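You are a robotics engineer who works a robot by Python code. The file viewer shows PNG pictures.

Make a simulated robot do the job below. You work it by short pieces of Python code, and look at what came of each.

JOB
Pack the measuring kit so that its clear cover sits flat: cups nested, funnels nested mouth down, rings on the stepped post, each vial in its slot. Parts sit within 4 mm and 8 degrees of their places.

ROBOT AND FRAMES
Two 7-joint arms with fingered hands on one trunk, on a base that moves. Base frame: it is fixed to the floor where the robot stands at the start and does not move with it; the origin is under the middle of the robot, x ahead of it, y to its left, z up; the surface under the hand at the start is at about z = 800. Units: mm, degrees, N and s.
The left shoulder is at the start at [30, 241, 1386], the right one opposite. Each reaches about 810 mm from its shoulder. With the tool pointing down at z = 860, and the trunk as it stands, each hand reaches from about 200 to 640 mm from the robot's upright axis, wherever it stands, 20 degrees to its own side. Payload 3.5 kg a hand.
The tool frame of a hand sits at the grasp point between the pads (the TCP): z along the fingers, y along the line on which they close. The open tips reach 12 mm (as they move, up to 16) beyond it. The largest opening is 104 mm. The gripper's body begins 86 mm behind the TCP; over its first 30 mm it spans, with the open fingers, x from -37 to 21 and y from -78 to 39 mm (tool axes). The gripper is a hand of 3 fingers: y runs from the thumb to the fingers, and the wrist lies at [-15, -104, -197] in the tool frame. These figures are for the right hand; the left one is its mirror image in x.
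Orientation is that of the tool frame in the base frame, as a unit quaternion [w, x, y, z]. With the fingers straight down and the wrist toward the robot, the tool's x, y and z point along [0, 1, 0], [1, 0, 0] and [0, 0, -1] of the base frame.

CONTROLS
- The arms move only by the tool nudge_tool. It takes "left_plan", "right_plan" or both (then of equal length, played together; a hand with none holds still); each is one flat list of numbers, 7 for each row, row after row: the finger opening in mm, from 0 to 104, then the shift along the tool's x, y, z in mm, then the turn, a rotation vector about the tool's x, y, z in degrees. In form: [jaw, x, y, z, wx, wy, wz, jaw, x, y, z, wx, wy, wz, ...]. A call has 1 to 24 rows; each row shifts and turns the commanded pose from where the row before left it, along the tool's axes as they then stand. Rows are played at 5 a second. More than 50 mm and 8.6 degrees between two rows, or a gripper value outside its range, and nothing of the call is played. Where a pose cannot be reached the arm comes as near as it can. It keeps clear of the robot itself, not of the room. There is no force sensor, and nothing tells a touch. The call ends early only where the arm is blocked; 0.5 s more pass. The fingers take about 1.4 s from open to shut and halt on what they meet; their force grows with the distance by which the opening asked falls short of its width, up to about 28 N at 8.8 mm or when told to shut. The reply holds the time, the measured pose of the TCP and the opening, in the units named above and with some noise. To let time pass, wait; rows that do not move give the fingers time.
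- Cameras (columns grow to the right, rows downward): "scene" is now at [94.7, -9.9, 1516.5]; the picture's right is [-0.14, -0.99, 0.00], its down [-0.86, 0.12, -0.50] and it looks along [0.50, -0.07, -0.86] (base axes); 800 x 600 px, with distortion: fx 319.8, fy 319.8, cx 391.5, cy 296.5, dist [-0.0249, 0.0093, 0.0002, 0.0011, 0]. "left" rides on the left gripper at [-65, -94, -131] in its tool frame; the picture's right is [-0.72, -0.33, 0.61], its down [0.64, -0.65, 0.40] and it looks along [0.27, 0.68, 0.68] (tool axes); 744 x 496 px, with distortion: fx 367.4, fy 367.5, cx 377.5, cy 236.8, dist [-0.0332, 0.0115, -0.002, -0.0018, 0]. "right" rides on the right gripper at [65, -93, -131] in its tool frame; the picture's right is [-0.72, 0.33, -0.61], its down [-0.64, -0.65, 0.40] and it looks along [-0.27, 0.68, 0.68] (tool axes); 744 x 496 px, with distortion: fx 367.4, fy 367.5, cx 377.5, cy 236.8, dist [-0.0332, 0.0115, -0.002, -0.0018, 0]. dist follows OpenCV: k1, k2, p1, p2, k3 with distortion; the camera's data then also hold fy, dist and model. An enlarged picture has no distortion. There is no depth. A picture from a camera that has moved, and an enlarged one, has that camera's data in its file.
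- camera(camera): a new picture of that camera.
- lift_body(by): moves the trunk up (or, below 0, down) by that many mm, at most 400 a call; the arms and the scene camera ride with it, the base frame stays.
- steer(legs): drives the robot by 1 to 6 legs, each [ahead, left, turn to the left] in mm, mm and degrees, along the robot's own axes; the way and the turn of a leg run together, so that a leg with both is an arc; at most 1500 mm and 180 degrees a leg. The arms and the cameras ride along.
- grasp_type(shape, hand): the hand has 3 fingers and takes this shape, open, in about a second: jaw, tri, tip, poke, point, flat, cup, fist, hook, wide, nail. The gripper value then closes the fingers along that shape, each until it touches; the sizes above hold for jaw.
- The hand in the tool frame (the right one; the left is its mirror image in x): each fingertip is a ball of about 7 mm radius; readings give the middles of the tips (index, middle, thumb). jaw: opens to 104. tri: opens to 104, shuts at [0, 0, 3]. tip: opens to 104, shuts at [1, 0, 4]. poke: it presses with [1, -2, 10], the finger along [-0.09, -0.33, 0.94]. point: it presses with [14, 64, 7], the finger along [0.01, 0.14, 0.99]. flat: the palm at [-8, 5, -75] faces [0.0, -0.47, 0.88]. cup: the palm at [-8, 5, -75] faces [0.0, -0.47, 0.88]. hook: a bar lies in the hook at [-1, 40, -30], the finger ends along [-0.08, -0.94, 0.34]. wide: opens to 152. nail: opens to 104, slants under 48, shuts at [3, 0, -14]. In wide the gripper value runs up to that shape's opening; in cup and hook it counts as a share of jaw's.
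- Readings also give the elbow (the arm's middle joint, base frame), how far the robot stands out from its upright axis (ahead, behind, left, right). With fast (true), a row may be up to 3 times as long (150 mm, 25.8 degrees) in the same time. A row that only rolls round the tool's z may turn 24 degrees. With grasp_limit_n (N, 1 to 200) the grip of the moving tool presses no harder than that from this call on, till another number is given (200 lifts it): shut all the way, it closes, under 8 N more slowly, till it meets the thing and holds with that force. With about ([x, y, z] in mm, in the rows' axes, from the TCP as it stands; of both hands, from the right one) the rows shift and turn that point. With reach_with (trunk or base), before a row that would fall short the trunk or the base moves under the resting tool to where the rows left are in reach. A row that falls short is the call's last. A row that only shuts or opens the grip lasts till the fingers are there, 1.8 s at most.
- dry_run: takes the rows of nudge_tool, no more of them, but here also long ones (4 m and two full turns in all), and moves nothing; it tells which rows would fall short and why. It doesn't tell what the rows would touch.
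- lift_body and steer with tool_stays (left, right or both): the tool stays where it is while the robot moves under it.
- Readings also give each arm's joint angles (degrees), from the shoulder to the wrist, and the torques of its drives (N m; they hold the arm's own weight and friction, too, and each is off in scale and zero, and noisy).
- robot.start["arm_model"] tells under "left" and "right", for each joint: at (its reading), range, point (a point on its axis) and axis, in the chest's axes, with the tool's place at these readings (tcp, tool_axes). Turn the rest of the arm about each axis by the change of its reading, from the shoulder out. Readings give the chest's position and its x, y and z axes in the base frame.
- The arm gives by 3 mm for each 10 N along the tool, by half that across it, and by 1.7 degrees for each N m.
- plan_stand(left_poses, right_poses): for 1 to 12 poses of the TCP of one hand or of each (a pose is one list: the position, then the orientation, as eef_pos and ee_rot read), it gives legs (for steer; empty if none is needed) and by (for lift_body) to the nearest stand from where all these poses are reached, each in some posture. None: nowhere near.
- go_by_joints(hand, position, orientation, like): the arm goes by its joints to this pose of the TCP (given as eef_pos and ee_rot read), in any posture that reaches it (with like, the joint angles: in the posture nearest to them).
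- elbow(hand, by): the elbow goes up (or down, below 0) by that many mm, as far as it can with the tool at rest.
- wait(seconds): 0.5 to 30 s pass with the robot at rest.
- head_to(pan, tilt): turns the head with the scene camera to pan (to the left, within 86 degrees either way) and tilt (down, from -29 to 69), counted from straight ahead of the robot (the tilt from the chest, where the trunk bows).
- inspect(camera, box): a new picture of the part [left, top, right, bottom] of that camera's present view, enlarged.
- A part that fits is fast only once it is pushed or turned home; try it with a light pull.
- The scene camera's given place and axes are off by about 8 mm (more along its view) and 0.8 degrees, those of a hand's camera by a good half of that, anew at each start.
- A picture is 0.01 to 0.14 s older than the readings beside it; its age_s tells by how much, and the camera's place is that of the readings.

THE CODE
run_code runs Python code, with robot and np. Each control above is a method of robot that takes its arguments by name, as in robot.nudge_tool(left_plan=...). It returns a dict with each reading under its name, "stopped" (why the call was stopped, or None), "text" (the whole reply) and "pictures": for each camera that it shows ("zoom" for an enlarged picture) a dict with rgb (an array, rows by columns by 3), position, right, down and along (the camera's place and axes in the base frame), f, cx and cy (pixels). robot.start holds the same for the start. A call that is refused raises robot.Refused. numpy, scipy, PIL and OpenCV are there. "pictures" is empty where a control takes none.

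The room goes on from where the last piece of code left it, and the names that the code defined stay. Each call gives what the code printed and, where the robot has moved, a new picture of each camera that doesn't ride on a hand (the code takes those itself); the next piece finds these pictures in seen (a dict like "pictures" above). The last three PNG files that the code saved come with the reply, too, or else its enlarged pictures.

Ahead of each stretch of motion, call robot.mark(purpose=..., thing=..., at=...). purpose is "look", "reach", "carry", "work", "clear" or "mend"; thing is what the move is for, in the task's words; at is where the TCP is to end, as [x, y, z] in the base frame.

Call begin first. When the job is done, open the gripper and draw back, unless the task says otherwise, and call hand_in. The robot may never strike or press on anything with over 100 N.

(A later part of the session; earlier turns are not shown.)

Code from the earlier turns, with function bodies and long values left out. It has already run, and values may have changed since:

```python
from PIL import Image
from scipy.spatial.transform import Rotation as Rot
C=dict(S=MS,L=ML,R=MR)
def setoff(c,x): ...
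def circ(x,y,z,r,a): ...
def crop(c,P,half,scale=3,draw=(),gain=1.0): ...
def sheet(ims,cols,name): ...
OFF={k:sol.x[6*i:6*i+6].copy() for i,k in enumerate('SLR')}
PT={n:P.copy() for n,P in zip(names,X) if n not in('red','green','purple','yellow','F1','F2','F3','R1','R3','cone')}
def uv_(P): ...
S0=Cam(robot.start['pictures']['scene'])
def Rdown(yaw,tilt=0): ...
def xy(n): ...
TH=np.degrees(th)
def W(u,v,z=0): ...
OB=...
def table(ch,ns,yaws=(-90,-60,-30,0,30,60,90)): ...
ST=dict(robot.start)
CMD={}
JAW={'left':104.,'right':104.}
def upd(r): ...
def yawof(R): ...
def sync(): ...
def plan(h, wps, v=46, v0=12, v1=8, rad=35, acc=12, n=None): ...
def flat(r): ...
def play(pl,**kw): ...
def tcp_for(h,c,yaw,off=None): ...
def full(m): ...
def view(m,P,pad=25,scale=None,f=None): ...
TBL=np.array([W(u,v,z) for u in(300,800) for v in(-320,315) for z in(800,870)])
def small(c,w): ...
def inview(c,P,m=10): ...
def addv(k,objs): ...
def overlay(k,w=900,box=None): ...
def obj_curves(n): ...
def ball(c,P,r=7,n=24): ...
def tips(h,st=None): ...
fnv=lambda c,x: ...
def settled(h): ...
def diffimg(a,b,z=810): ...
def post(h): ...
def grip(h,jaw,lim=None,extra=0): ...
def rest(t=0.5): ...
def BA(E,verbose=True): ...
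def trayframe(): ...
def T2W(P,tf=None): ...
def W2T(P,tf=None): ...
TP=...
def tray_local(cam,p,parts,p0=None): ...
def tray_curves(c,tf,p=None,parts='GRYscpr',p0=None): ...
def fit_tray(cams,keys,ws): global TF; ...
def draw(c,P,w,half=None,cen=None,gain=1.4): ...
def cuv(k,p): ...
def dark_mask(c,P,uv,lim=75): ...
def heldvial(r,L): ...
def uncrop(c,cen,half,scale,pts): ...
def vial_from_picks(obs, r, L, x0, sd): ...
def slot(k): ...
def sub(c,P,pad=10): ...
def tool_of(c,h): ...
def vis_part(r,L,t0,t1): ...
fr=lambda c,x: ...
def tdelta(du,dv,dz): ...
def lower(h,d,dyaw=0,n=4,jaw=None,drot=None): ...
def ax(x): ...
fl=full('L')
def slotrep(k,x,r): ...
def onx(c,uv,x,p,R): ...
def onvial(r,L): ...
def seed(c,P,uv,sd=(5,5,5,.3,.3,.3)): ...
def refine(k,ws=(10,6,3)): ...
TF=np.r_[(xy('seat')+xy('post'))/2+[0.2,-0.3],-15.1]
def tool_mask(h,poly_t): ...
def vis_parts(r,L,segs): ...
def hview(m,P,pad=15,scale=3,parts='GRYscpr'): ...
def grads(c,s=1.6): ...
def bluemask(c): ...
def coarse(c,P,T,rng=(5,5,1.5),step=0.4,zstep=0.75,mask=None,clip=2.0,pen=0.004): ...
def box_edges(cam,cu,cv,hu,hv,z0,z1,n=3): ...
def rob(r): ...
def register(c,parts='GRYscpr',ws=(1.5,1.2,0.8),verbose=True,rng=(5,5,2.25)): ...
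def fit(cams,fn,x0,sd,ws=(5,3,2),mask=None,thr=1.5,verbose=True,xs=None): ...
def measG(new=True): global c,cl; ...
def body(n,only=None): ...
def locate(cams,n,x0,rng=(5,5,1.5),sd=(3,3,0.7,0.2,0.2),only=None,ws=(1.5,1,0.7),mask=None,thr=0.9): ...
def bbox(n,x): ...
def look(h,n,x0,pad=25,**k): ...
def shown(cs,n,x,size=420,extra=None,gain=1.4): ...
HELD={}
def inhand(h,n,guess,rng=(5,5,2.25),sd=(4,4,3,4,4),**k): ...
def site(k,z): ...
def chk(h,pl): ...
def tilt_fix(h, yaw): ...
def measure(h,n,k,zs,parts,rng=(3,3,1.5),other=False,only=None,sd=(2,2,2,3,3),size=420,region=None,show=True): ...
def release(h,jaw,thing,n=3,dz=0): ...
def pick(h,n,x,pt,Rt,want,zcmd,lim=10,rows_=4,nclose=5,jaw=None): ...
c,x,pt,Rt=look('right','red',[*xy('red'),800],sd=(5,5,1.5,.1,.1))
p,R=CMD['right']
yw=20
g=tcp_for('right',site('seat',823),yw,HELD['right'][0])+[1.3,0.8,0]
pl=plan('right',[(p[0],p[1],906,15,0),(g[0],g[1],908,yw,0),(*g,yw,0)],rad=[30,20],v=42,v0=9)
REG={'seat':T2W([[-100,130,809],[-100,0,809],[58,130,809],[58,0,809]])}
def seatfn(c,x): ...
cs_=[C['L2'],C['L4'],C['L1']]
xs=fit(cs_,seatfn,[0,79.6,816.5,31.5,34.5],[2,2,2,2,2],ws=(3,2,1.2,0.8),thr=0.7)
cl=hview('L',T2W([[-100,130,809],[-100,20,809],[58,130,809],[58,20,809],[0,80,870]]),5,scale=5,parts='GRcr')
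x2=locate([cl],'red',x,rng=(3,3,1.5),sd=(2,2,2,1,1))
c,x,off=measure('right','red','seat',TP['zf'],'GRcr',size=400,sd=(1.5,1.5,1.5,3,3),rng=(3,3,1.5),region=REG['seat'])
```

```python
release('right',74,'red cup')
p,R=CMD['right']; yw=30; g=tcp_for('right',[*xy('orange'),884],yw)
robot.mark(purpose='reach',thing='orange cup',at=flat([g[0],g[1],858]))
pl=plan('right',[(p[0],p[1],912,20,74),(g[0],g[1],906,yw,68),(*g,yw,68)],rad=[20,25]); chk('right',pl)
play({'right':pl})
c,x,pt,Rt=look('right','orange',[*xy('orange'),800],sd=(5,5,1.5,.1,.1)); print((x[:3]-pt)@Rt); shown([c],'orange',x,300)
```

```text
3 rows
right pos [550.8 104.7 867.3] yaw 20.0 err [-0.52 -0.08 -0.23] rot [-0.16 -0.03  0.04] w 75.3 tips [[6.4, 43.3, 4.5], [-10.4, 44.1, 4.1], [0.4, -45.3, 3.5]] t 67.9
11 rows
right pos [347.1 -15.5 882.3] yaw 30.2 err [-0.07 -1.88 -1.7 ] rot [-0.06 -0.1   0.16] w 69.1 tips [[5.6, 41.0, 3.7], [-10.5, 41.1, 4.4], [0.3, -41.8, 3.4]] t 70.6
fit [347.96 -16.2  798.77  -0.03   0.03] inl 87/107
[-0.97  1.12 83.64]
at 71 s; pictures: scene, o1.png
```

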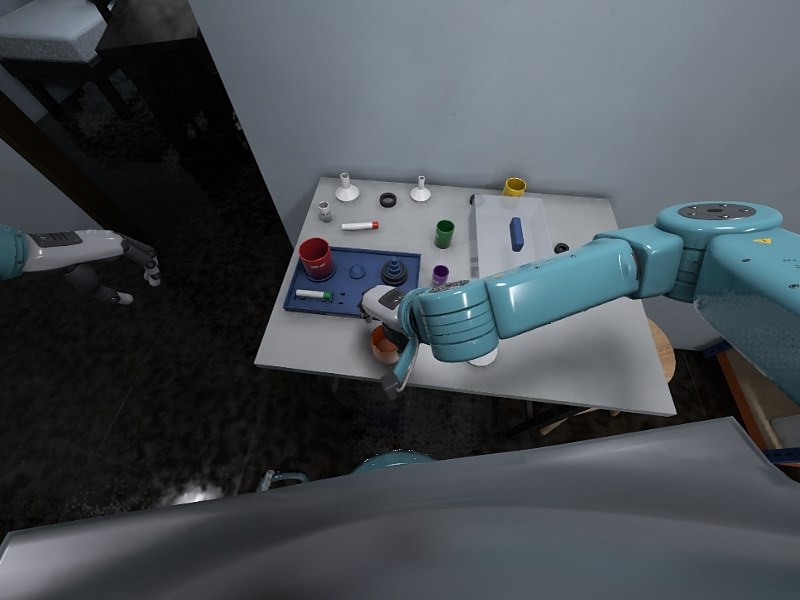

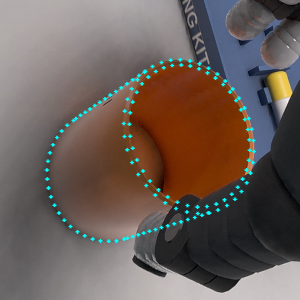

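```python
def measure2(h,n,tn,tpos,tonly=None,only=None,sd=(1.5,1.5,1.5,3,3),rng=(3,3,1.5),size=480,parts='GRYcr',region=None,trng=(2,2,0.75),tsd=(1.5,1.5,0.3,.1,.1)):
    m=h[0].upper(); p,R=settled(h); o,a=HELD[h]
    P=np.vstack([region,bbox(n,p+R@o),bbox(tn,tpos)]); c=hview(m,P,3,3,parts); pt,Rt=tool_of(c,h)
    v=Rt@a; x0=np.r_[pt+Rt@o,np.degrees([-v[1],v[0]])]
    d=sub(c,np.vstack([bbox(n,x0),bbox(tn,tpos)]),4); x=locate([d],n,x0,rng=rng,sd=sd,only=only); xt=locate([d],tn,tpos,rng=trng,sd=tsd,only=tonly)
    HELD[h]=((x[:3]-pt)@Rt,Rt.T@Rot.from_rotvec(np.radians([x[3],x[4],0])).as_matrix()[:,2])
    off=W2T(x[:3])[0]-W2T(xt[:3])[0]; print('tool err',pt-CMD[h][0],'in hand',HELD[h][0],'target',W2T(xt[:3])[0],'OFF',off,'tilt',x[3:5])
    Q=np.vstack([body(n,only)(d,x)[0],body(tn,tonly)(d,xt)[0]]); u=c.proj(Q); half=np.ptp(u,axis=0).max()/2*1.1; cen=c.onz((u.min(0)+u.max(0))/2,x[2])[0]
    sheet([crop(c,cen,half,size/2/half,[Q],1.4)],1,'o1.png')
    return c,x,xt,off
pick('right','orange',x,pt,Rt,[-2.5,0],859,lim=10)
c,x=inhand('right','orange',[-2.5,0,58],sd=(3,3,1,2,2),rng=(6,6,1.5))
assert ST['right_gripper_width']>38
p,R=CMD['right']; yw=20; g=tcp_for('right',site('seat',881),yw,HELD['right'][0])+[1.3,0.8,0]
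robot.mark(purpose='carry',thing='orange cup',at=flat(g-[0,0,53]))
pl=plan('right',[(p[0],p[1],915,30,0),(g[0]-55,g[1]-35,955,yw,0),(g[0],g[1],955,yw,0),(*g,yw,0)],rad=[35,40,15],v=42,v0=9); chk('right',pl)
play({'right':pl})
c,x,xt,off=measure2('right','orange','red',site('seat',TP['zf']),region=REG['seat'])
```

```text
4 rows
right pos [347.3 -13.7 858.1] yaw 30.2 err [-0.41 -1.66 -0.9 ] rot [-0.06 -0.1   0.16] w 69.1 tips [[5.6, 41.0, 3.7], [-10.5, 41.1, 4.4], [0.3, -41.8, 3.4]] t 71.9
5 rows
right pos [347.5 -13.5 858.6] yaw 30.2 err [-0.21 -1.46 -0.4 ] rot [-0.11 -0.2   0.16] w 45.1 tips [[6.5, 28.4, 3.2], [-10.7, 28.0, 4.3], [0.0, -33.4, 3.6]] t 74.0
fit [347.35 -18.23 798.27   0.11   0.41] inl 74/85
in hand [-2.62 -2.19 58.87] axis [ -0.36   0.41 -57.3 ]
11 rows
right pos [549.1 104.9 940. ] yaw 20.4 err [-0.01 -0.82  0.13] rot [-0.16 -0.03  0.36] w 45.0 tips [[6.5, 28.4, 3.2], [-10.7, 28.0, 4.3], [0.0, -33.4, 3.6]] t 76.6
reg R [-0.01 -1.17 -0.37  0.18 -0.12 -0.3 ] coarse [ 0.2  -1.   -0.75] inl 121/160
fit [547.76 100.9  881.77   0.42   0.6 ] inl 84/88
fit [547.69 100.93 810.29   0.06   0.13] inl 87/102
tool err [-0.05 -1.54  0.76] in hand [-2.5  -2.38 58.87] target [  1.21  79.63 810.29] OFF [ 0.07 -0.01 71.48] tilt [0.42 0.6 ]
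at 77 s; pictures: scene, o1.png
```

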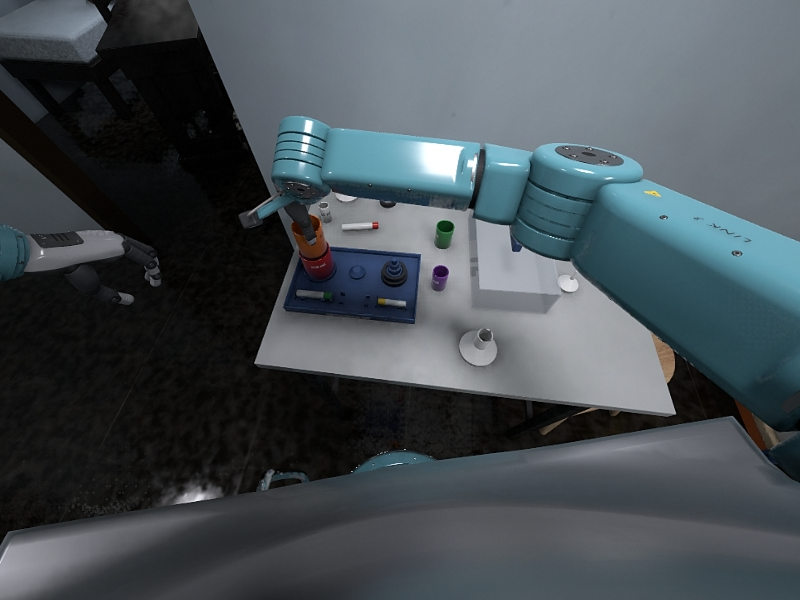

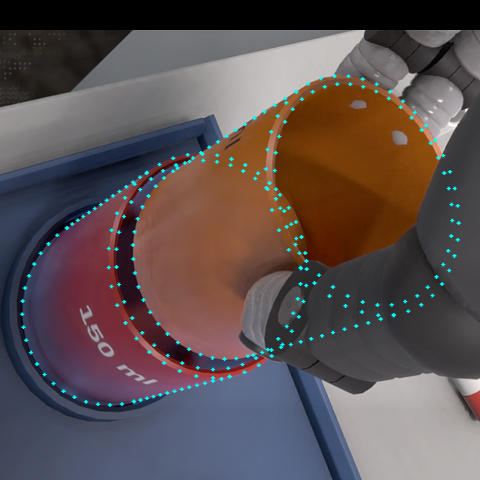

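```python
def nest_down(h,off,dz,extra=(0,0)):
    p,R=CMD[h]; d=tdelta(-off[0]+extra[0],-off[1]+extra[1],0); n=int(np.ceil(abs(dz)/11))+2
    t=np.linspace(0,1,n+1)[1:]; z=np.interp(t,[0,1/n,2/n,(n-1)/n,1],[0,-2.5,-8,dz+4,dz])
    return play({h:[(p+d*min(1,(i+1)/1.)+[0,0,z[i]],R,JAW[h]) for i in range(n)]})
nest_down('right',off,-51.5,(-0.3,0.2))
c,x,xt,off=measure2('right','orange','red',site('seat',TP['zf']),region=REG['seat'],only=[0,1],tonly=[0,2,9],size=360)
```

```text
7 rows
right pos [550.6 105.7 887.7] yaw 20.4 err [ 1.79 -0.31 -0.67] rot [-0.07 -0.09  0.36] w 45.1 tips [[6.5, 28.4, 3.2], [-10.7, 28.0, 4.3], [0.0, -33.4, 3.6]] t 78.3
reg R [ 0.62 -0.64 -0.39  0.17 -0.2  -0.27] coarse [-0.6   0.2  -0.75] inl 112/144
fit [548.39 101.78 828.69   0.32   0.05] inl 46/49
fit [547.29 101.62 809.46   0.01   0.02] inl 43/57
tool err [-0.61 -0.79  0.23] in hand [-3.14 -1.07 59.92] target [  0.64  80.19 809.46] OFF [ 1.02  0.44 19.23] tilt [0.32 0.05]
at 78 s; pictures: scene, o1.png
```

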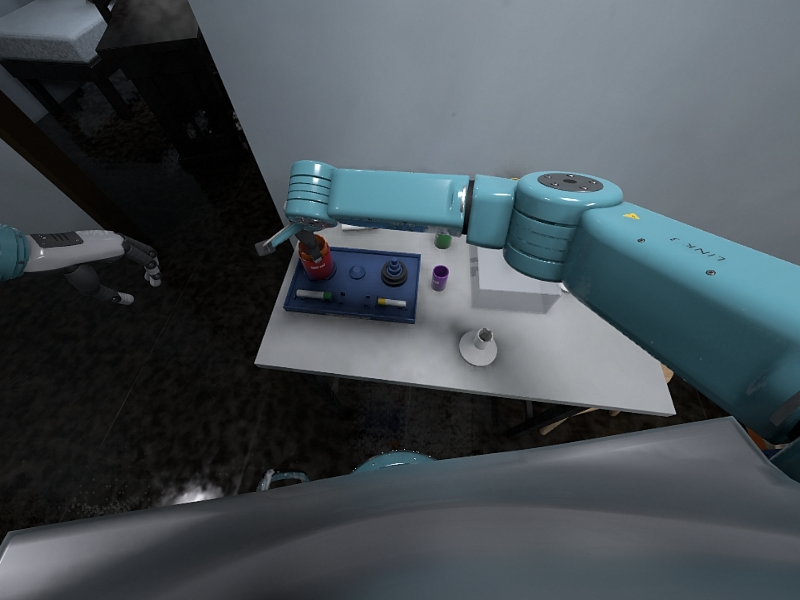

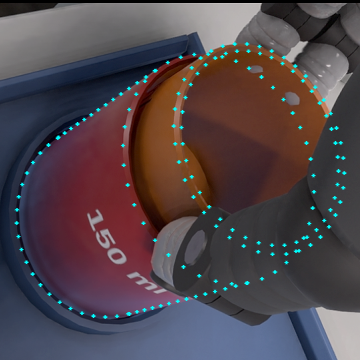

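```python
release('right',66,'orange cup')
def chest_for(u0,v0,dz,head=TH):
    Rz=Rot.from_euler('z',head,degrees=True).as_matrix(); k=-dz/150.
    Rc=Rz@Rot.from_euler('y',1.63+4.33*k,degrees=True).as_matrix()
    return W(u0,v0)+Rz@np.array([9.5+27*k,0,1384.8+dz]),Rc
OB.update({n:np.r_[xy(n),z] for n,z in [('yellow',854),('green',850),('purple',846),('white',842),('F1',846),('F2',850),('F3',854),('F4',858),('R1',810),('R2',810),('R3',810)]})
OB['F4up']=np.r_[xy('F4'),930]; OB['sR']=slot('R')+[0,0,12]; OB['cone']=site('cone',925); OB['seat']=site('seat',950)
far=['vR','sR','yellow','green','purple','white','R1','R2','R3','F1','F2','F3','F4','F4up','seat','cone','post','cover','coverT']
for st in [(95,60,-220)]:
    print(st); table(chest_for(*st),far)
```

```text
3 rows
right pos [549.  106.3 887.8] yaw 20.4 err [ 0.19  0.29 -0.57] rot [-0.09  0.07  0.36] w 66.6 tips [[6.0, 39.6, 3.9], [-10.4, 40.6, 3.5], [0.8, -41.1, 2.6]] t 79.9
(95, 60, -220)
vR       |  22 24 20 19 15  8  0 |   .  .  . 11 17 18 10
sR       |  19  9  3  4 10  1  . |   .  .  .  7 19 29 32
yellow   |   .  .  .  .  .  .  . |   . 20 30 43 48 29  .
green    |  17 18 18 16 11  .  . |   .  1 10 20 35 42 37
purple   |  23 21 16  8  .  .  . |   .  .  6 14 13 20 32
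white    |  22 23 22 20 17 10  3 |   .  .  .  .  .  .  .
R1       |   .  .  .  .  .  .  . |  11 18 27 39 49 45 27
R2       |   .  .  .  .  .  .  . |   . 15 27 36 40 31  .
R3       |   . 17 18 18 15  .  . |   .  .  .  9 15  .  .
F1       |   .  .  .  .  .  .  . |   5 14 13 16 25 38 31
F2       |   .  . 15 14  .  .  . |   .  .  9 19 23 16  .
F3       |   . 23 21 21 17 12  . |   .  .  .  .  .  .  .
F4       |  19 17  7  .  .  .  . |   .  2  .  .  .  .  1
F4up     |  18 18  .  .  .  .  . |   .  .  .  .  .  .  .
seat     |  24 14  4  .  .  .  . |   .  .  .  3 12 16 16
cone     |  22 15  7  1  .  .  . |   .  .  . 17 22 28 28
post     |  24 22 10  8  1  .  . |   .  .  . 20 21 27 36
cover    |   8 11  8  .  .  .  . |   .  3 19 18 23 35 31
coverT   |  22 11  3  .  .  .  . |   .  .  . 16 22 28 29
at 80 s; pictures: scene
```

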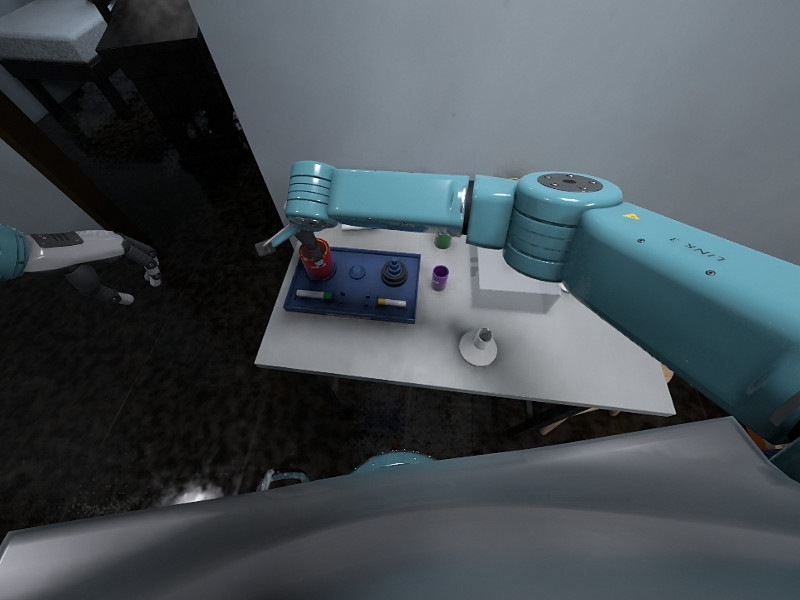

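```python
p,R=CMD['right']
robot.mark(purpose='clear',thing='orange cup',at=flat([p[0],p[1],990]))
pl=plan('right',[(p[0],p[1],925,20,66),(p[0]-8,p[1]+10,990,13,34)],rad=25); chk('right',pl); play({'right':pl})
cs=view('S',bbox('red',site('seat',TP['zf'])),10); 
robot.mark(purpose='reach',thing='red vial',at=[660,7,812])
r=upd(robot.steer(legs=[[107.5,46,-15]])); print(r['stopped'],ST['robot x, y, heading'],ST['right_eef_pos'],ST['left_eef_pos'])
if not r['stopped']:
    r=upd(robot.lift_body(by=-80)); print(r['stopped'],ST['chest position'],ST['chest axes'],ST['right_eef_pos'],ST['left_eef_pos'],ST['left_elbow'],ST['right_elbow'])
sync(); post('right'); post('left')
Image.fromarray(crop(cs,site('seat',850),150,1.2,[],1.2)).save('o1.png')
```

```text
6 rows
right pos [541.  116.3 989.8] yaw 13.2 err [ 0.19  0.29 -0.2 ] rot [0.16 0.02 0.16] w 35.8 tips [[5.2, 23.8, 3.0], [-11.2, 24.9, 4.6], [0.4, -26.7, 3.1]] t 81.6
None [111.9, 31.7, -15.3] [667.3, 3.7, 989.4] [642.0, 263.0, 948.6]
None [171.6, 16.6, 1157.9] [[0.9517, -0.256, -0.1696], [0.2598, 0.9657, 0.0001], [0.1638, -0.0442, 0.9855]] [664.5, 1.6, 911.0] [640.4, 264.4, 870.1] [361.9, 507.2, 1052.1] [392.8, -214.4, 1012.5]
 settled [663.14   0.97 911.97] err [-1.36 -0.63  0.97] rot [-0.03 -0.03  0.17]
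 settled [641.99 264.63 870.77] err [1.59 0.23 0.67] rot [-0.06 -0.04 -0.09]
at 85 s; pictures: scene, o1.png
```

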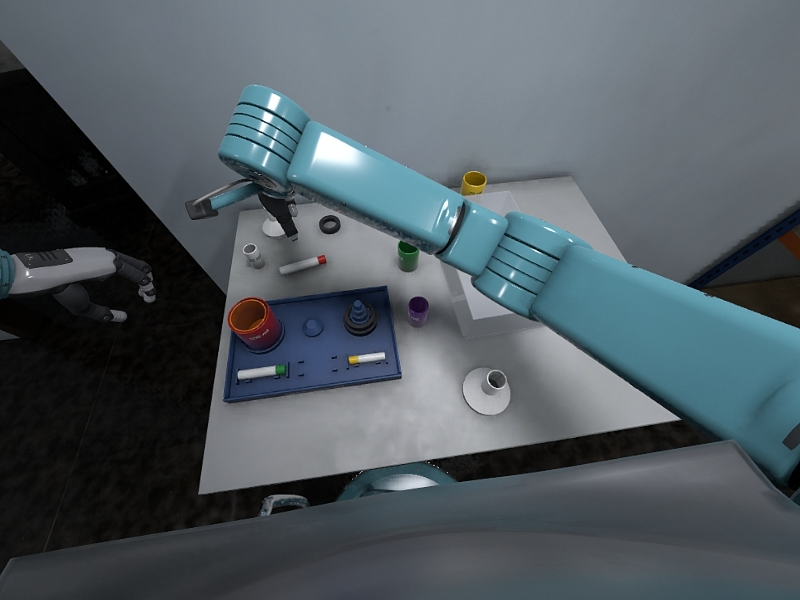

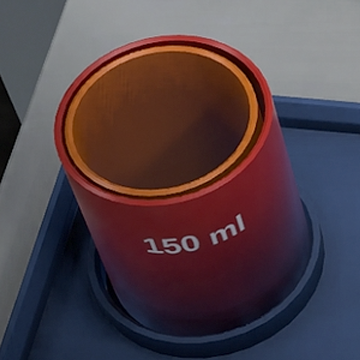

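```python
cs=view('S',TBL,5,scale=4); register(cs,'GRYc234r',rng=(10,10,1.5)); S3=cs
print('world shift of camera',cs.pos-(cs.pos0+OFF['S'][:3]@cs.R0))
setoff(cs,OFF['S'])
for n in ['F4','purple','green','white','R3','yellow']:
    x=locate([cs],n,[*xy(n),800],rng=(8,8,0),sd=(8,8,.1,.1,.1),only=None); print(n,x[:2]-xy(n))
VR0=np.array([660.,6.8,-93.8]); P,T=onvial(8,84.8)(cs,VR0); d,_=coarse(cs,P,T,rng=(8,8,0)); VR=fit([cs],onvial(8,84.8),VR0+[d[0],d[1],0],[3,3,3],ws=(3,2,1),thr=1)
for k,r_,L_ in(('G',7,69.8),('Y',6,54.8)):
    setoff(cs,OFF['S']+cs.dv); xx=fit([cs],heldvial(r_,L_),[*(slot(k)+[0,0,r_]),TF[2]+90,0],[1,2,1,1,3],ws=(3,2,1),thr=1.2,verbose=False); slotrep(k,xx,r_)
sheet([crop(cs,T2W([-20,0,815])[0],400,1,[tray_curves(cs,TF,parts='GRYc234r')[0][::2]],1.3)[100:700]],1,'o1.png')
```

```text
reg S [ 0.56  1.01  0.03  0.02 -0.07 -0.27] coarse [ 1.2   0.4  -0.75] inl 269/354
world shift of camera [-1.01 -0.18 -0.53]
fit [ 327.73 -181.02  800.06    0.12    0.06] inl 139/147
F4 [-0.4   0.78]
fit [ 477.21 -139.25  799.99    0.05    0.08] inl 100/121
purple [-0.29  0.65]
fit [ 588.08 -173.35  799.99    0.01    0.1 ] inl 78/122
green [-0.31  0.63]
fit [701.25  84.68 799.97   0.03   0.14] inl 110/126
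white [0.   0.82]
fit [737.44 -68.3  800.01   0.02  -0.  ] inl 44/92
R3 [-0.46  0.82]
fit [ 689.58 -364.21  800.     -0.02   -0.  ] inl 33/81
yellow [ 1.6 -0.6]
fit [658.83   7.44 -93.68] inl 29/53
G off [ 0.97  0.68 -0.75] yaw -1.5 pitch -4.0
Y off [ 0.48 -0.67 -1.02] yaw -0.3 pitch 0.8
at 85 s; pictures: o1.png
```

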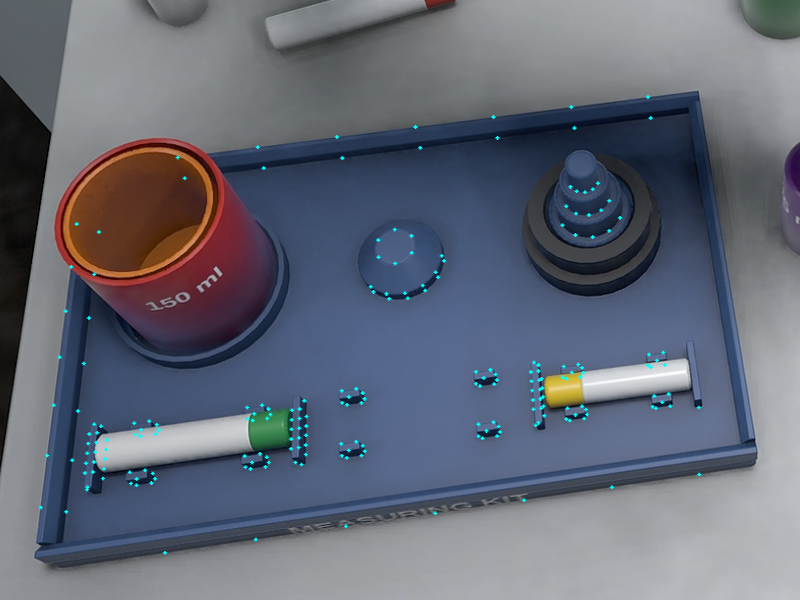

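```python
setoff(cs,OFF['S']+np.r_[cs.R0@np.array([0.3,-0.75,0]),0,0,0])
TFn=fit([cs],lambda c,x:tray_curves(c,x,parts='GRYc234r'),TF,[2,2,1],ws=(3,2,1),thr=0.8); print(TFn-TF); TF=TFn
yw=-3.7; g=tcp_for('right',[VR[0]+.3,VR[1]-.75,842],yw)
robot.mark(purpose='reach',thing='red vial',at=flat([g[0],g[1],811]))
pl=plan('right',[(*g,yw,32)]); chk('right',pl); play({'right':pl})
c=view('R',np.array([[660,7,808]])+np.array([[10,50,0],[-10,-50,0]]),25); pt,Rt=tool_of(c,'right')
P,T=onvial(8,84.8)(c,VR); d,_=coarse(c,P,T,rng=(5,5,0)); x=fit([c],onvial(8,84.8),VR+[d[0],d[1],0],[3,3,3],ws=(3,2,1),thr=0.8)
print((np.r_[x[:2],808]-pt)@Rt,x[2]+90-yawof(Rt))
sheet([crop(c,[*x[:2],808],330,0.7,[onvial(8,84.8)(c,x)[0]],1.3)],1,'o1.png')
```

```text
fit [526.94  24.55 -14.83] inl 284/405
[1.27 0.15 0.36]
5 rows
right pos [659.8  11.1 839.7] yaw -3.3 err [ 0.51  1.91 -2.3 ] rot [-0.17 -0.16  0.38] w 32.3 tips [[5.7, 22.9, 4.4], [-11.2, 23.0, 4.3], [-0.3, -23.9, 3.7]] t 86.0
fit [657.39   7.13 -93.84] inl 33/36
[-2.55 -0.94 31.44] -0.508437379793043
at 86 s; pictures: scene, o1.png
```

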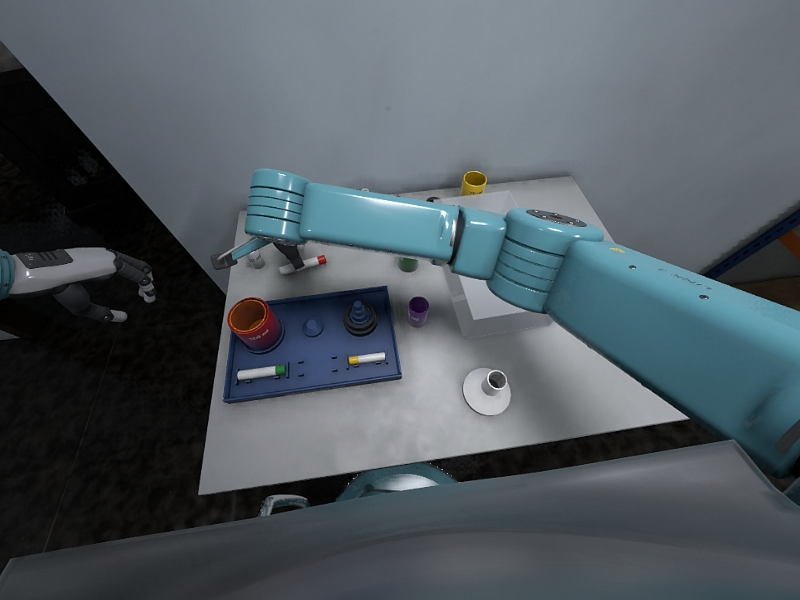

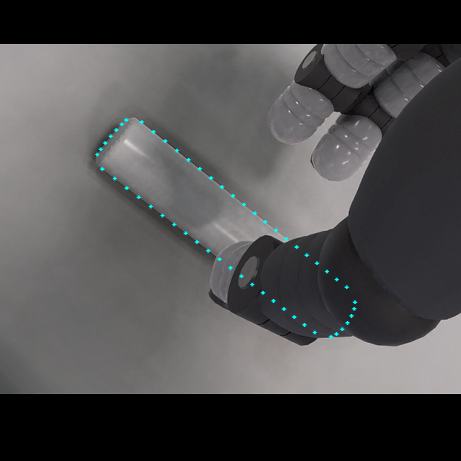

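```python
CMD['right']=(CMD['right'][0]+[0.3,1.2,-2.0],CMD['right'][1])
d=(np.r_[x[:2],808]-Rt@[-2.5,-1.0,0])-pt; d[2]=811-CMD['right'][0][2]
lower('right',d,-0.5,4); p,R=CMD['right']; play({'right':[(p,R,0)]*5},grasp_limit_n=10)
p,R=settled('right'); c=view('R',p+np.array([[10,55,-5],[-10,-55,-5]]),25); pt,Rt=tool_of(c,'right')
fn=vis_parts(8,84.8,[(14,44,0),(-44,-32,0)])
x0=np.r_[pt+Rt@[-2.5,-2,4],yawof(Rt)+90,0]; P,T=fn(c,x0); d,_=coarse(c,P,T,rng=(6,6,0.75)); xs=x0.copy(); xs[:3]+=d
x=fit([c],fn,x0,[5,5,1,5,0.5],ws=(4,2,1,0.7),thr=0.8,xs=xs); offR=(x[:3]-pt)@Rt; dyR=x[3]-90-yawof(Rt); print(offR,dyR)
sheet([crop(c,x[:3],330,0.7,[fn(c,x)[0][::2]],1.3)],1,'o1.png')
```

```text
4 rows
right pos [660.6  10.3 812.2] yaw -3.9 err [0.85 0.04 1.2 ] rot [-0.17 -0.16  0.31] w 32.2 tips [[5.7, 22.9, 4.4], [-11.2, 23.0, 4.3], [-0.3, -23.9, 3.7]] t 87.1
5 rows
right pos [660.6  10.2 812.4] yaw -3.8 err [ 0.85 -0.06  1.4 ] rot [-0.01 -0.16  0.39] w 9.0 tips [[5.5, 11.1, 3.6], [-11.1, 11.3, 3.5], [-0.4, -15.1, 2.1]] t 88.6
fit [657.4    7.58 807.87  87.42  -0.78] inl 51/54
[-1.54 -3.29  4.96] 1.2465933908229245
at 89 s; pictures: scene, o1.png
```

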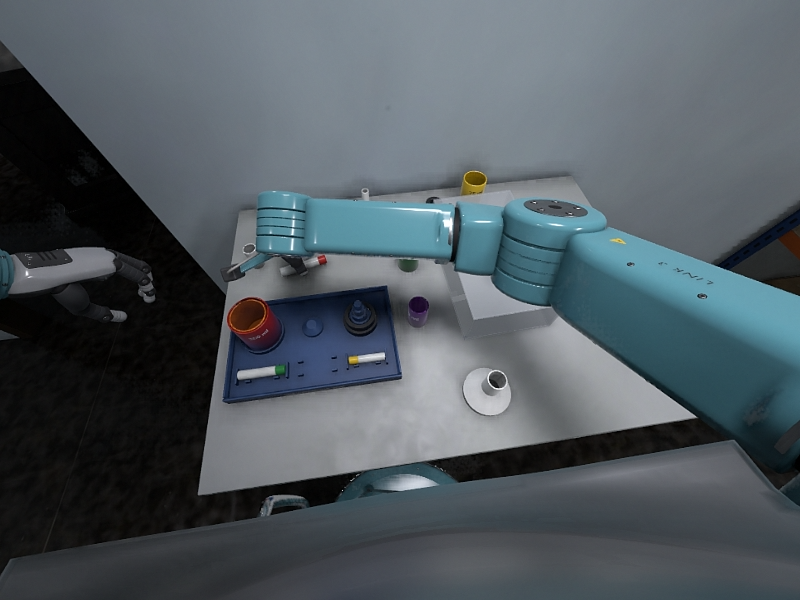

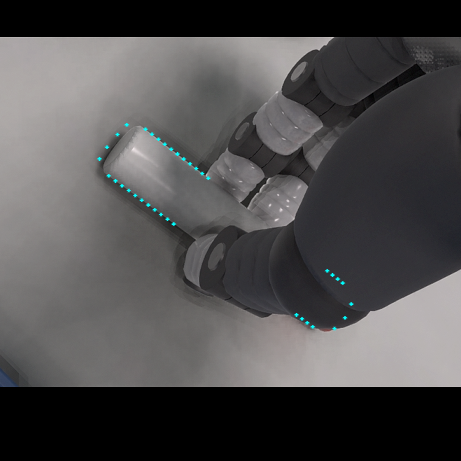

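```python
offR=np.array([-2.6,-3.2,5.2]); yw=TF[2]-1.0; g=tcp_for('right',slot('R')+[0,0,8+13],yw,offR)+[0.8,0.5,0]; p,R=CMD['right']
robot.mark(purpose='carry',thing='red vial',at=flat(g-[0,0,12]))
pl=plan('right',[(p[0],p[1],875,-4,0),(g[0],g[1],872,yw,0),(*g,yw,0)],rad=[35,28],v=42,v0=9); chk('right',pl)
play({'right':pl})
def measR():
    global c,offR,dyR
    c=hview('R',T2W([[-100,80,809],[-100,-80,809],[20,80,809],[-40,-80,809],[40,0,809]]),parts='GRYcr')
    pt,Rt=tool_of(c,'right'); print('tool err',pt-CMD['right'][0]); x0=np.array([*(pt+Rt@offR),yawof(Rt)+90+dyR,0]); slotrep('R',x0,8)
    d=sub(c,x0[:3]+np.array([[12,45,0],[-12,-45,0]]),12)
    P,T=fn(d,x0); dd,_=coarse(d,P,T,rng=(2.4,2.4,0.75)); xs=x0.copy(); xs[:3]+=dd
    xx=fit([d],fn,x0,[2,2,1,2,2],ws=(2,1,0.6),thr=1.2,xs=xs); slotrep('R',xx,8)
    offR=(xx[:3]-pt)@Rt; dyR=xx[3]-90-yawof(Rt); print(offR,dyR)
    sheet([crop(c,slot('R')+[0,0,12],330,0.9,[fn(c,xx)[0][::2],tray_curves(c,TF,parts='GRYcr')[0]],1.5)],1,'o1.png'); return xx
xx=measR()
```

```text
11 rows
right pos [467.   35.7 836.2] yaw -15.5 err [ 1.65 -2.35  0.69] rot [-0.27 -0.21  0.3 ] w 9.0 tips [[5.5, 11.1, 3.6], [-11.1, 11.3, 3.5], [-0.4, -15.1, 2.1]] t 91.3
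reg R [ 0.39  0.17 -0.3  -0.03 -0.17  0.02] coarse [-0.2   1.   -0.75] inl 146/165
tool err [ 0.15 -1.94  2.03]
R off [ 1.33 -1.19 15.02] yaw 0.5 pitch 0.0
fit [461.92  33.77 832.27  75.73  -0.93] inl 56/58
R off [ 1.67 -1.79 14.96] yaw 0.6 pitch -0.9
[-3.19 -2.85  5.27] 1.298758552656782
at 91 s; pictures: scene, o1.png
```

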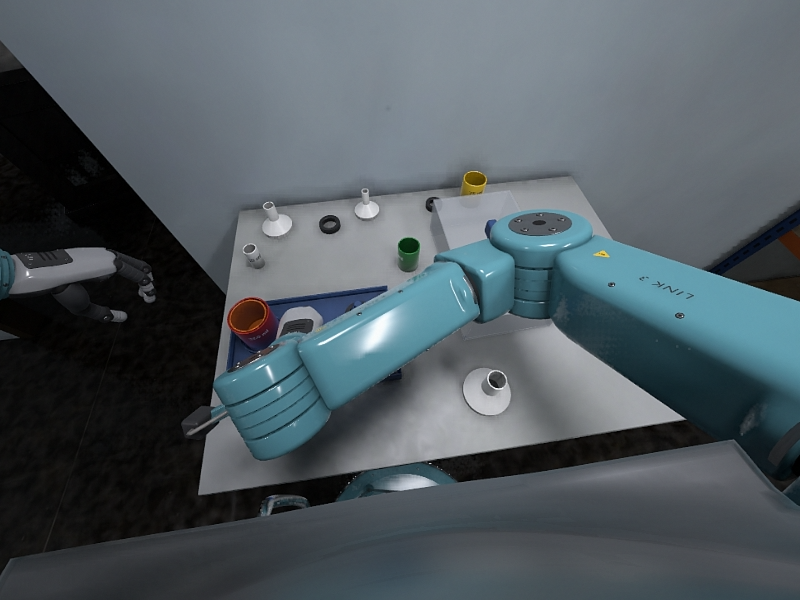

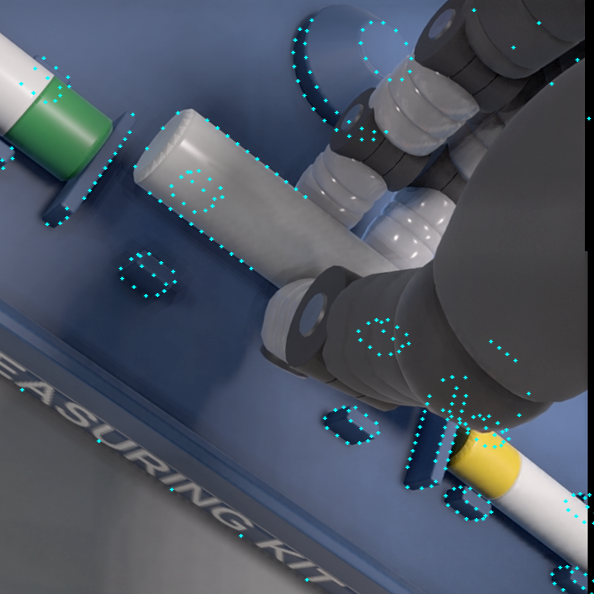

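```python
lower('right',tdelta(-1.7,1.8,-5.2),-0.6,2); xx=measR()
```

```text
2 rows
right pos [464.1  41.  831. ] yaw -16.4 err [-0.07  0.77  0.69] rot [-0.28 -0.21  0.01] w 9.0 tips [[5.5, 11.1, 3.6], [-11.1, 11.3, 3.5], [-0.4, -15.1, 2.1]] t 92.0
reg R [-0.38  0.1  -1.27 -0.01 -0.09 -0.02] coarse [ 0.6  -0.6  -0.75] inl 139/155
tool err [-0.27 -0.42  1.57]
R off [-0.88  1.42  9.31] yaw -0.3 pitch 0.0
fit [460.59  37.39 826.42  75.58  -0.2 ] inl 58/60
R off [-0.54  1.38  9.1 ] yaw 0.4 pitch -0.2
[-3.22 -2.52  5.47] 1.9648023701258417
at 92 s; pictures: scene, o1.png
```

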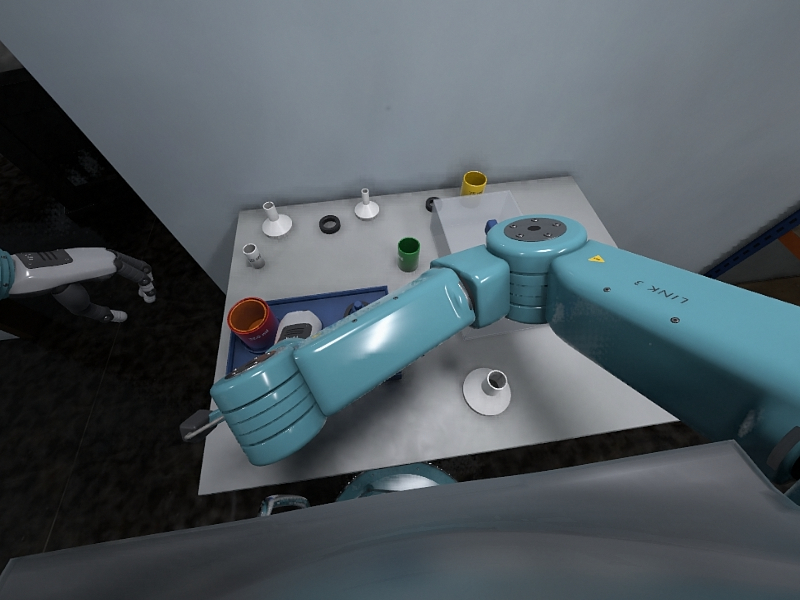

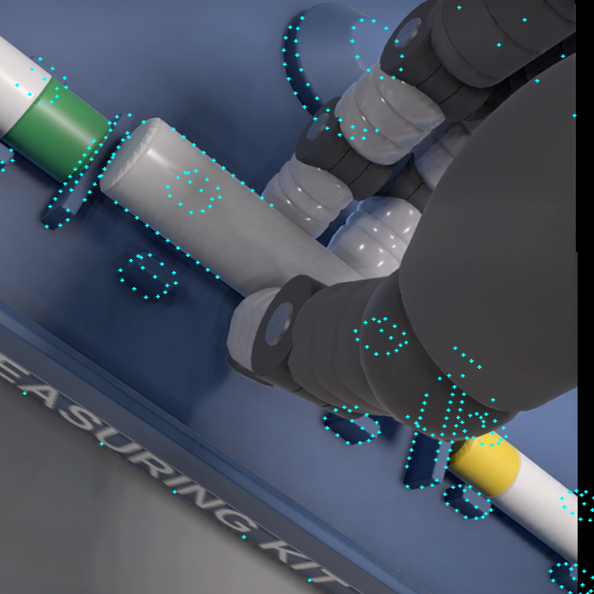

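```python
p,R=CMD['right']
play({'right':[(p+tdelta(0.5,-1.4,0),R,0),(p+tdelta(0.5,-1.4,-2),R,0),(p+tdelta(0.5,-1.4,-5.5),R,0),(p+tdelta(0.5,-1.4,-7.5),R,0)]}); xx=measR()
```

```text
4 rows
right pos [464.9  36.6 823.2] yaw -16.3 err [ 0.6  -2.15  0.39] rot [-0.25 -0.05  0.17] w 9.5 tips [[5.5, 11.1, 3.6], [-11.1, 11.3, 3.5], [-0.4, -15.1, 2.1]] t 93.1
reg R [ 0.9  -1.41  1.    0.01 -0.08 -0.01] coarse [-2.2   1.   -0.75] inl 123/145
tool err [ 0.32 -1.17  1.86]
R off [ 0.72 -0.6   1.9 ] yaw 0.4 pitch 0.0
fit [461.19  35.34 819.06  74.79  -0.18] inl 59/60
R off [ 0.55 -0.45  1.75] yaw -0.4 pitch -0.2
[-3.08 -2.68  5.62] 1.1323665759160697
at 93 s; pictures: scene, o1.png
```

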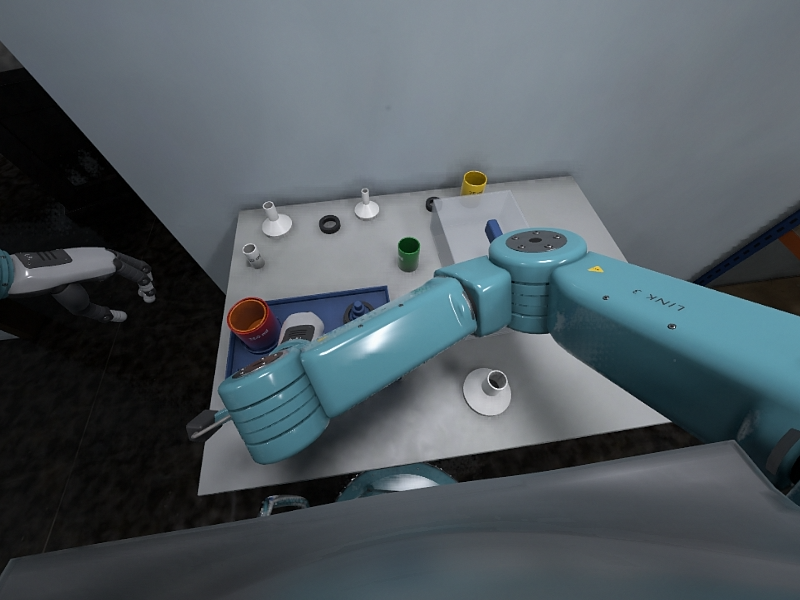

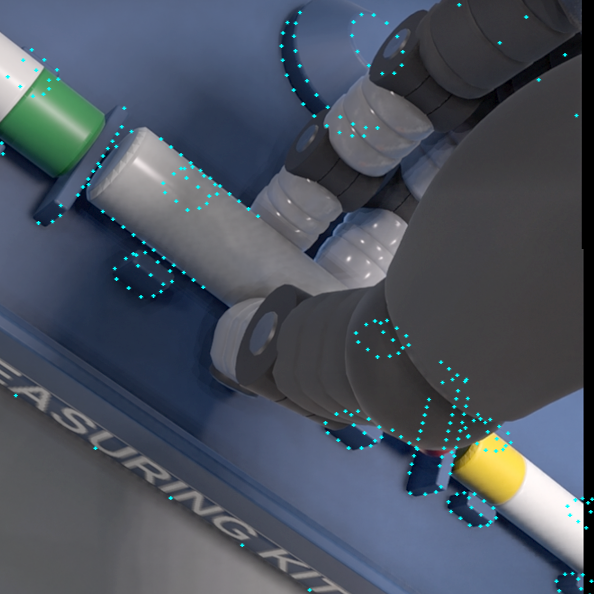

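```python
setoff(fl,OFF['L']); print('wall',uv_(fl.onz(np.array([(250,222),(399,290)])*744/640,0))); setoff(S0,OFF['S']); print(uv_(S0.onz([(645,352),(680,356)],0)), uv_(PT['tFL']))
for n in['R3','R2','F2','F3','yellow']: print(n,uv_(np.r_[xy(n),0])[0,:2],end=' ')
print('cover',uv_(np.array([PT[k] for k in('cFL','cFR','cNL','cNR')])))
release('right',28,'red vial',dz=-0.8)
p,R=CMD['right']; yw=8; g=tcp_for('right',[*xy('R3'),842],yw)
robot.mark(purpose='reach',thing='third ring',at=flat([g[0],g[1],812]))
pl=plan('right',[(p[0],p[1],895,-16,28),(600,-5,900,-4,45),(g[0],g[1],885,yw,54),(*g,yw,54)],rad=[35,60,30]); chk('right',pl+[(g-[0,0,31],Rdown(yw),54)])
play({'right':pl})
c,x,pt,Rt=look('right','R3',[*xy('R3'),800],sd=(5,5,1.5,.1,.1)); print((x[:3]-pt)@Rt); shown([c],'R3',x,300)
```

```text
wall [[1905.54  558.38    0.  ]
 [ 812.84  479.37    0.  ]]
[[  813.21 -1138.24     0.  ]
 [  811.75 -1304.6      0.  ]] [[802.64 316.33 800.  ]]
R3 [730.28 126.32] R2 [753.86 -91.99] F2 [759.13  48.29] F3 [743.51 231.72] yellow [ 759.14 -170.97] cover [[ 695.43  -72.23  873.64]
 [ 699.43 -217.12  873.63]
 [ 449.86  -78.9   873.61]
 [ 454.28 -224.53  873.62]]
3 rows
right pos [466.1  38.3 823.1] yaw -16.4 err [ 1.8  -0.45  1.09] rot [-0.25 -0.05  0.01] w 27.6 tips [[6.1, 21.4, 4.7], [-10.6, 21.0, 4.5], [0.0, -22.0, 2.9]] t 94.9
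13 rows
right pos [738.8 -67.  842.8] yaw 8.2 err [ 1.25 -0.36  0.8 ] rot [ 0.09 -0.08  0.19] w 53.3 tips [[5.6, 33.5, 3.6], [-11.4, 33.4, 4.2], [-1.6, -35.8, 3.4]] t 97.9
fit [736.4  -68.45 801.19   0.02  -0.02] inl 52/81
[-1.15 -1.15 41.98]
at 98 s; pictures: scene, o1.png
```

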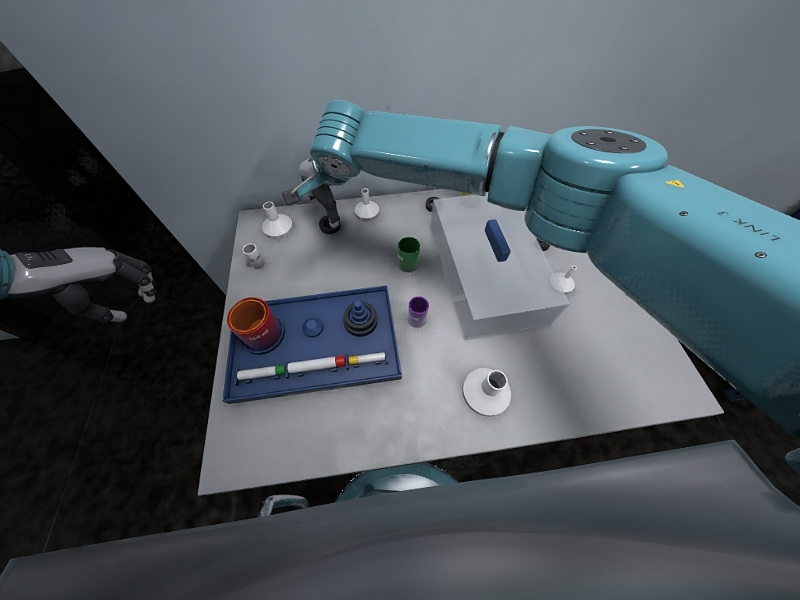

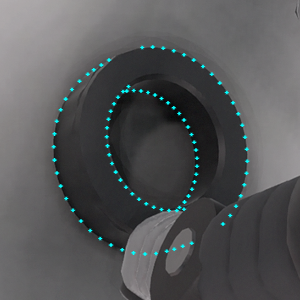

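```python
pick('right','R3',x,pt,Rt,[-2.5,-1],810.5)
c,x=inhand('right','R3',[-2.5,-2,11.5],sd=(3,3,1,2,2))
assert ST['right_gripper_width']>28
p,R=CMD['right']; yw=15; g=tcp_for('right',site('post',851),yw,HELD['right'][0])
robot.mark(purpose='carry',thing='third ring',at=flat(g-[0,0,17]))
pl=plan('right',[(p[0],p[1],895,8,0),(g[0],g[1],910,yw,0),(*g,yw,0)],rad=[45,22],v=42,v0=9); chk('right',pl)
play({'right':pl})
c,x,off=measure('right','R3','post',TP['zf']+24.2,'RYc34r',size=480,sd=(.8,.8,.8,2,2),rng=(2,2,1.5))
```

```text
4 rows
right pos [737.  -64.5 812.1] yaw 8.2 err [-0.29  0.72  1.6 ] rot [ 0.09 -0.08  0.19] w 52.9 tips [[5.6, 33.5, 3.6], [-11.4, 33.4, 4.2], [-1.6, -35.8, 3.4]] t 99.0
5 rows
right pos [736.8 -64.6 811.9] yaw 8.2 err [-0.49  0.62  1.4 ] rot [ 0.09 -0.08  0.19] w 34.9 tips [[5.4, 22.8, 4.5], [-11.6, 23.5, 4.6], [0.4, -27.1, 3.0]] t 100.8
fit [734.29 -68.9  801.1    1.71   1.29] inl 51/60
in hand [-2.29 -3.43 10.34] axis [ -1.74   1.15 -57.26]
12 rows
right pos [510.4 -49.1 861.5] yaw 15.2 err [ 0.98 -0.28  0.16] rot [-0.3  -0.2   0.21] w 33.1 tips [[7.1, 22.0, 4.5], [-11.6, 23.5, 4.6], [0.9, -27.0, 2.4]] t 103.6
reg R [ 0.57 -1.62  0.06  0.   -0.11 -0.06] coarse [-1.4 -0.6 -1.5] inl 169/190
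fit [506.15 -52.47 852.04   2.23   1.65] inl 50/54
tool err [-0.06 -0.87  0.92] in hand [-1.77 -3.83 10.22] OFF [-0.38 -0.68 18.53] tilt [2.23 1.65]
at 104 s; pictures: scene, o1.png
```

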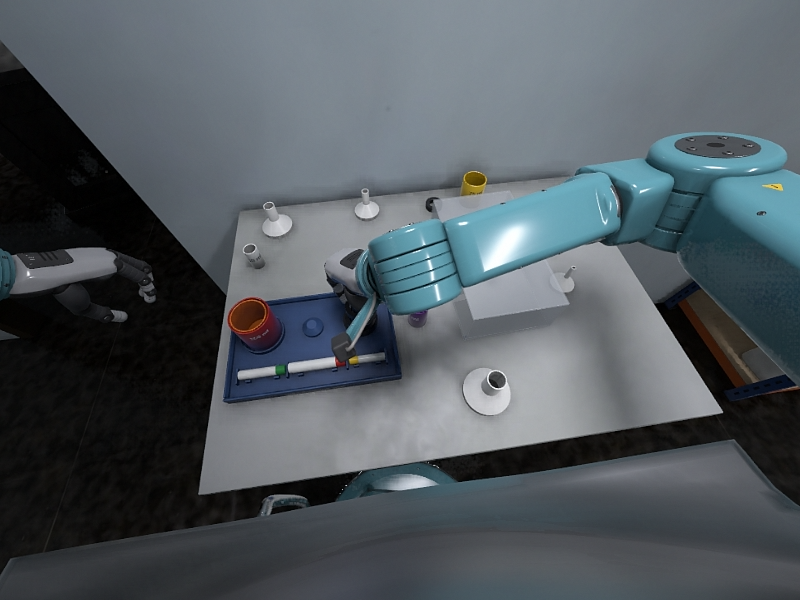

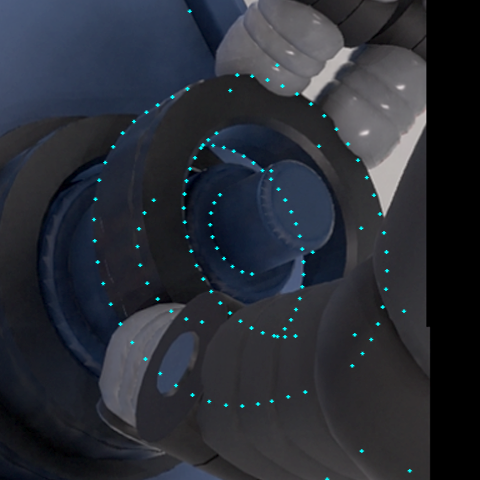

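```python
lower('right',tdelta(0.3,0.4,-17.6),0,5)
c,x,off=measure('right','R3','post',TP['zf']+24.2,'RYc34r',size=340,sd=(.8,.8,.8,2,2),rng=(2,2,1.5))
```

```text
5 rows
right pos [510.9 -48.  846.2] yaw 15.2 err [1.09 0.51 2.46] rot [-0.3  -0.2   0.21] w 32.9 tips [[6.2, 21.7, 3.9], [-10.6, 22.8, 3.6], [1.2, -26.9, 3.2]] t 104.9
reg R [-0.6  -1.46 -1.71  0.17 -0.13 -0.24] coarse [ 1.   -1.4  -2.25] inl 160/184
fit [505.94 -51.88 836.36   1.8    2.29] inl 41/49
tool err [-1.32 -0.27  2.81] in hand [-2.26 -3.3  10.19] OFF [-0.74 -0.16  2.85] tilt [1.8  2.29]
at 105 s; pictures: scene, o1.png
```

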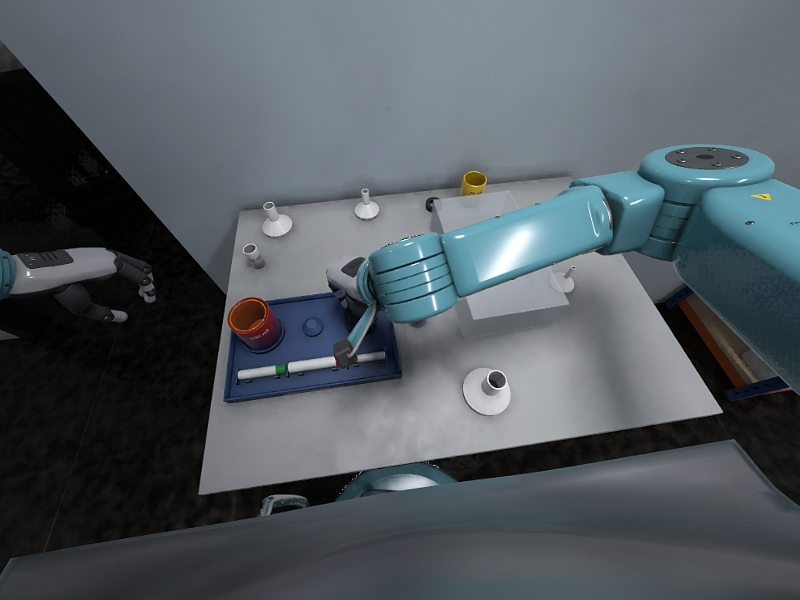

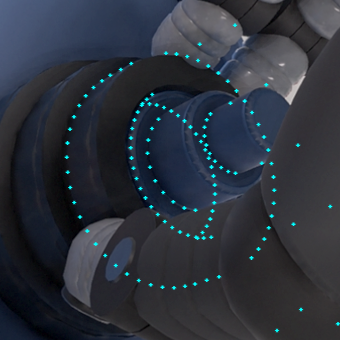

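```python
release('right',52,'third ring')
p,R=CMD['right']; yw=55; g=tcp_for('right',[*xy('yellow'),884],yw)
robot.mark(purpose='reach',thing='yellow cup',at=flat([g[0],g[1],854]))
pl=plan('right',[(p[0],p[1],928,15,52),(630,-290,932,52,58),(g[0],g[1],925,yw,58),(*g,yw,58)],rad=[25,60,25]); chk('right',pl+[(g-[0,0,31],Rdown(yw),58)])
play({'right':pl})
c,x,pt,Rt=look('right','yellow',[*xy('yellow'),800],sd=(5,5,1.5,.1,.1)); print((x[:3]-pt)@Rt); shown([c],'yellow',x,300)
```

```text
3 rows
right pos [510.  -49.2 845.2] yaw 15.2 err [ 0.19 -0.69  1.46] rot [-0.3  -0.2   0.21] w 51.3 tips [[6.0, 32.8, 3.6], [-11.2, 33.3, 4.5], [0.4, -33.6, 3.2]] t 106.6
15 rows
right pos [ 685.8 -362.5  884.5] yaw 55.0 err [-0.13 -0.33  0.5 ] rot [-0.11  0.03 -0.02] w 57.7 tips [[6.3, 35.9, 3.7], [-11.0, 35.8, 3.9], [-0.1, -36.0, 3.5]] t 110.0
fit [ 688.37 -363.37  799.85    0.01    0.07] inl 96/108
[-2.38  0.24 85.42]
at 110 s; pictures: scene, o1.png
```

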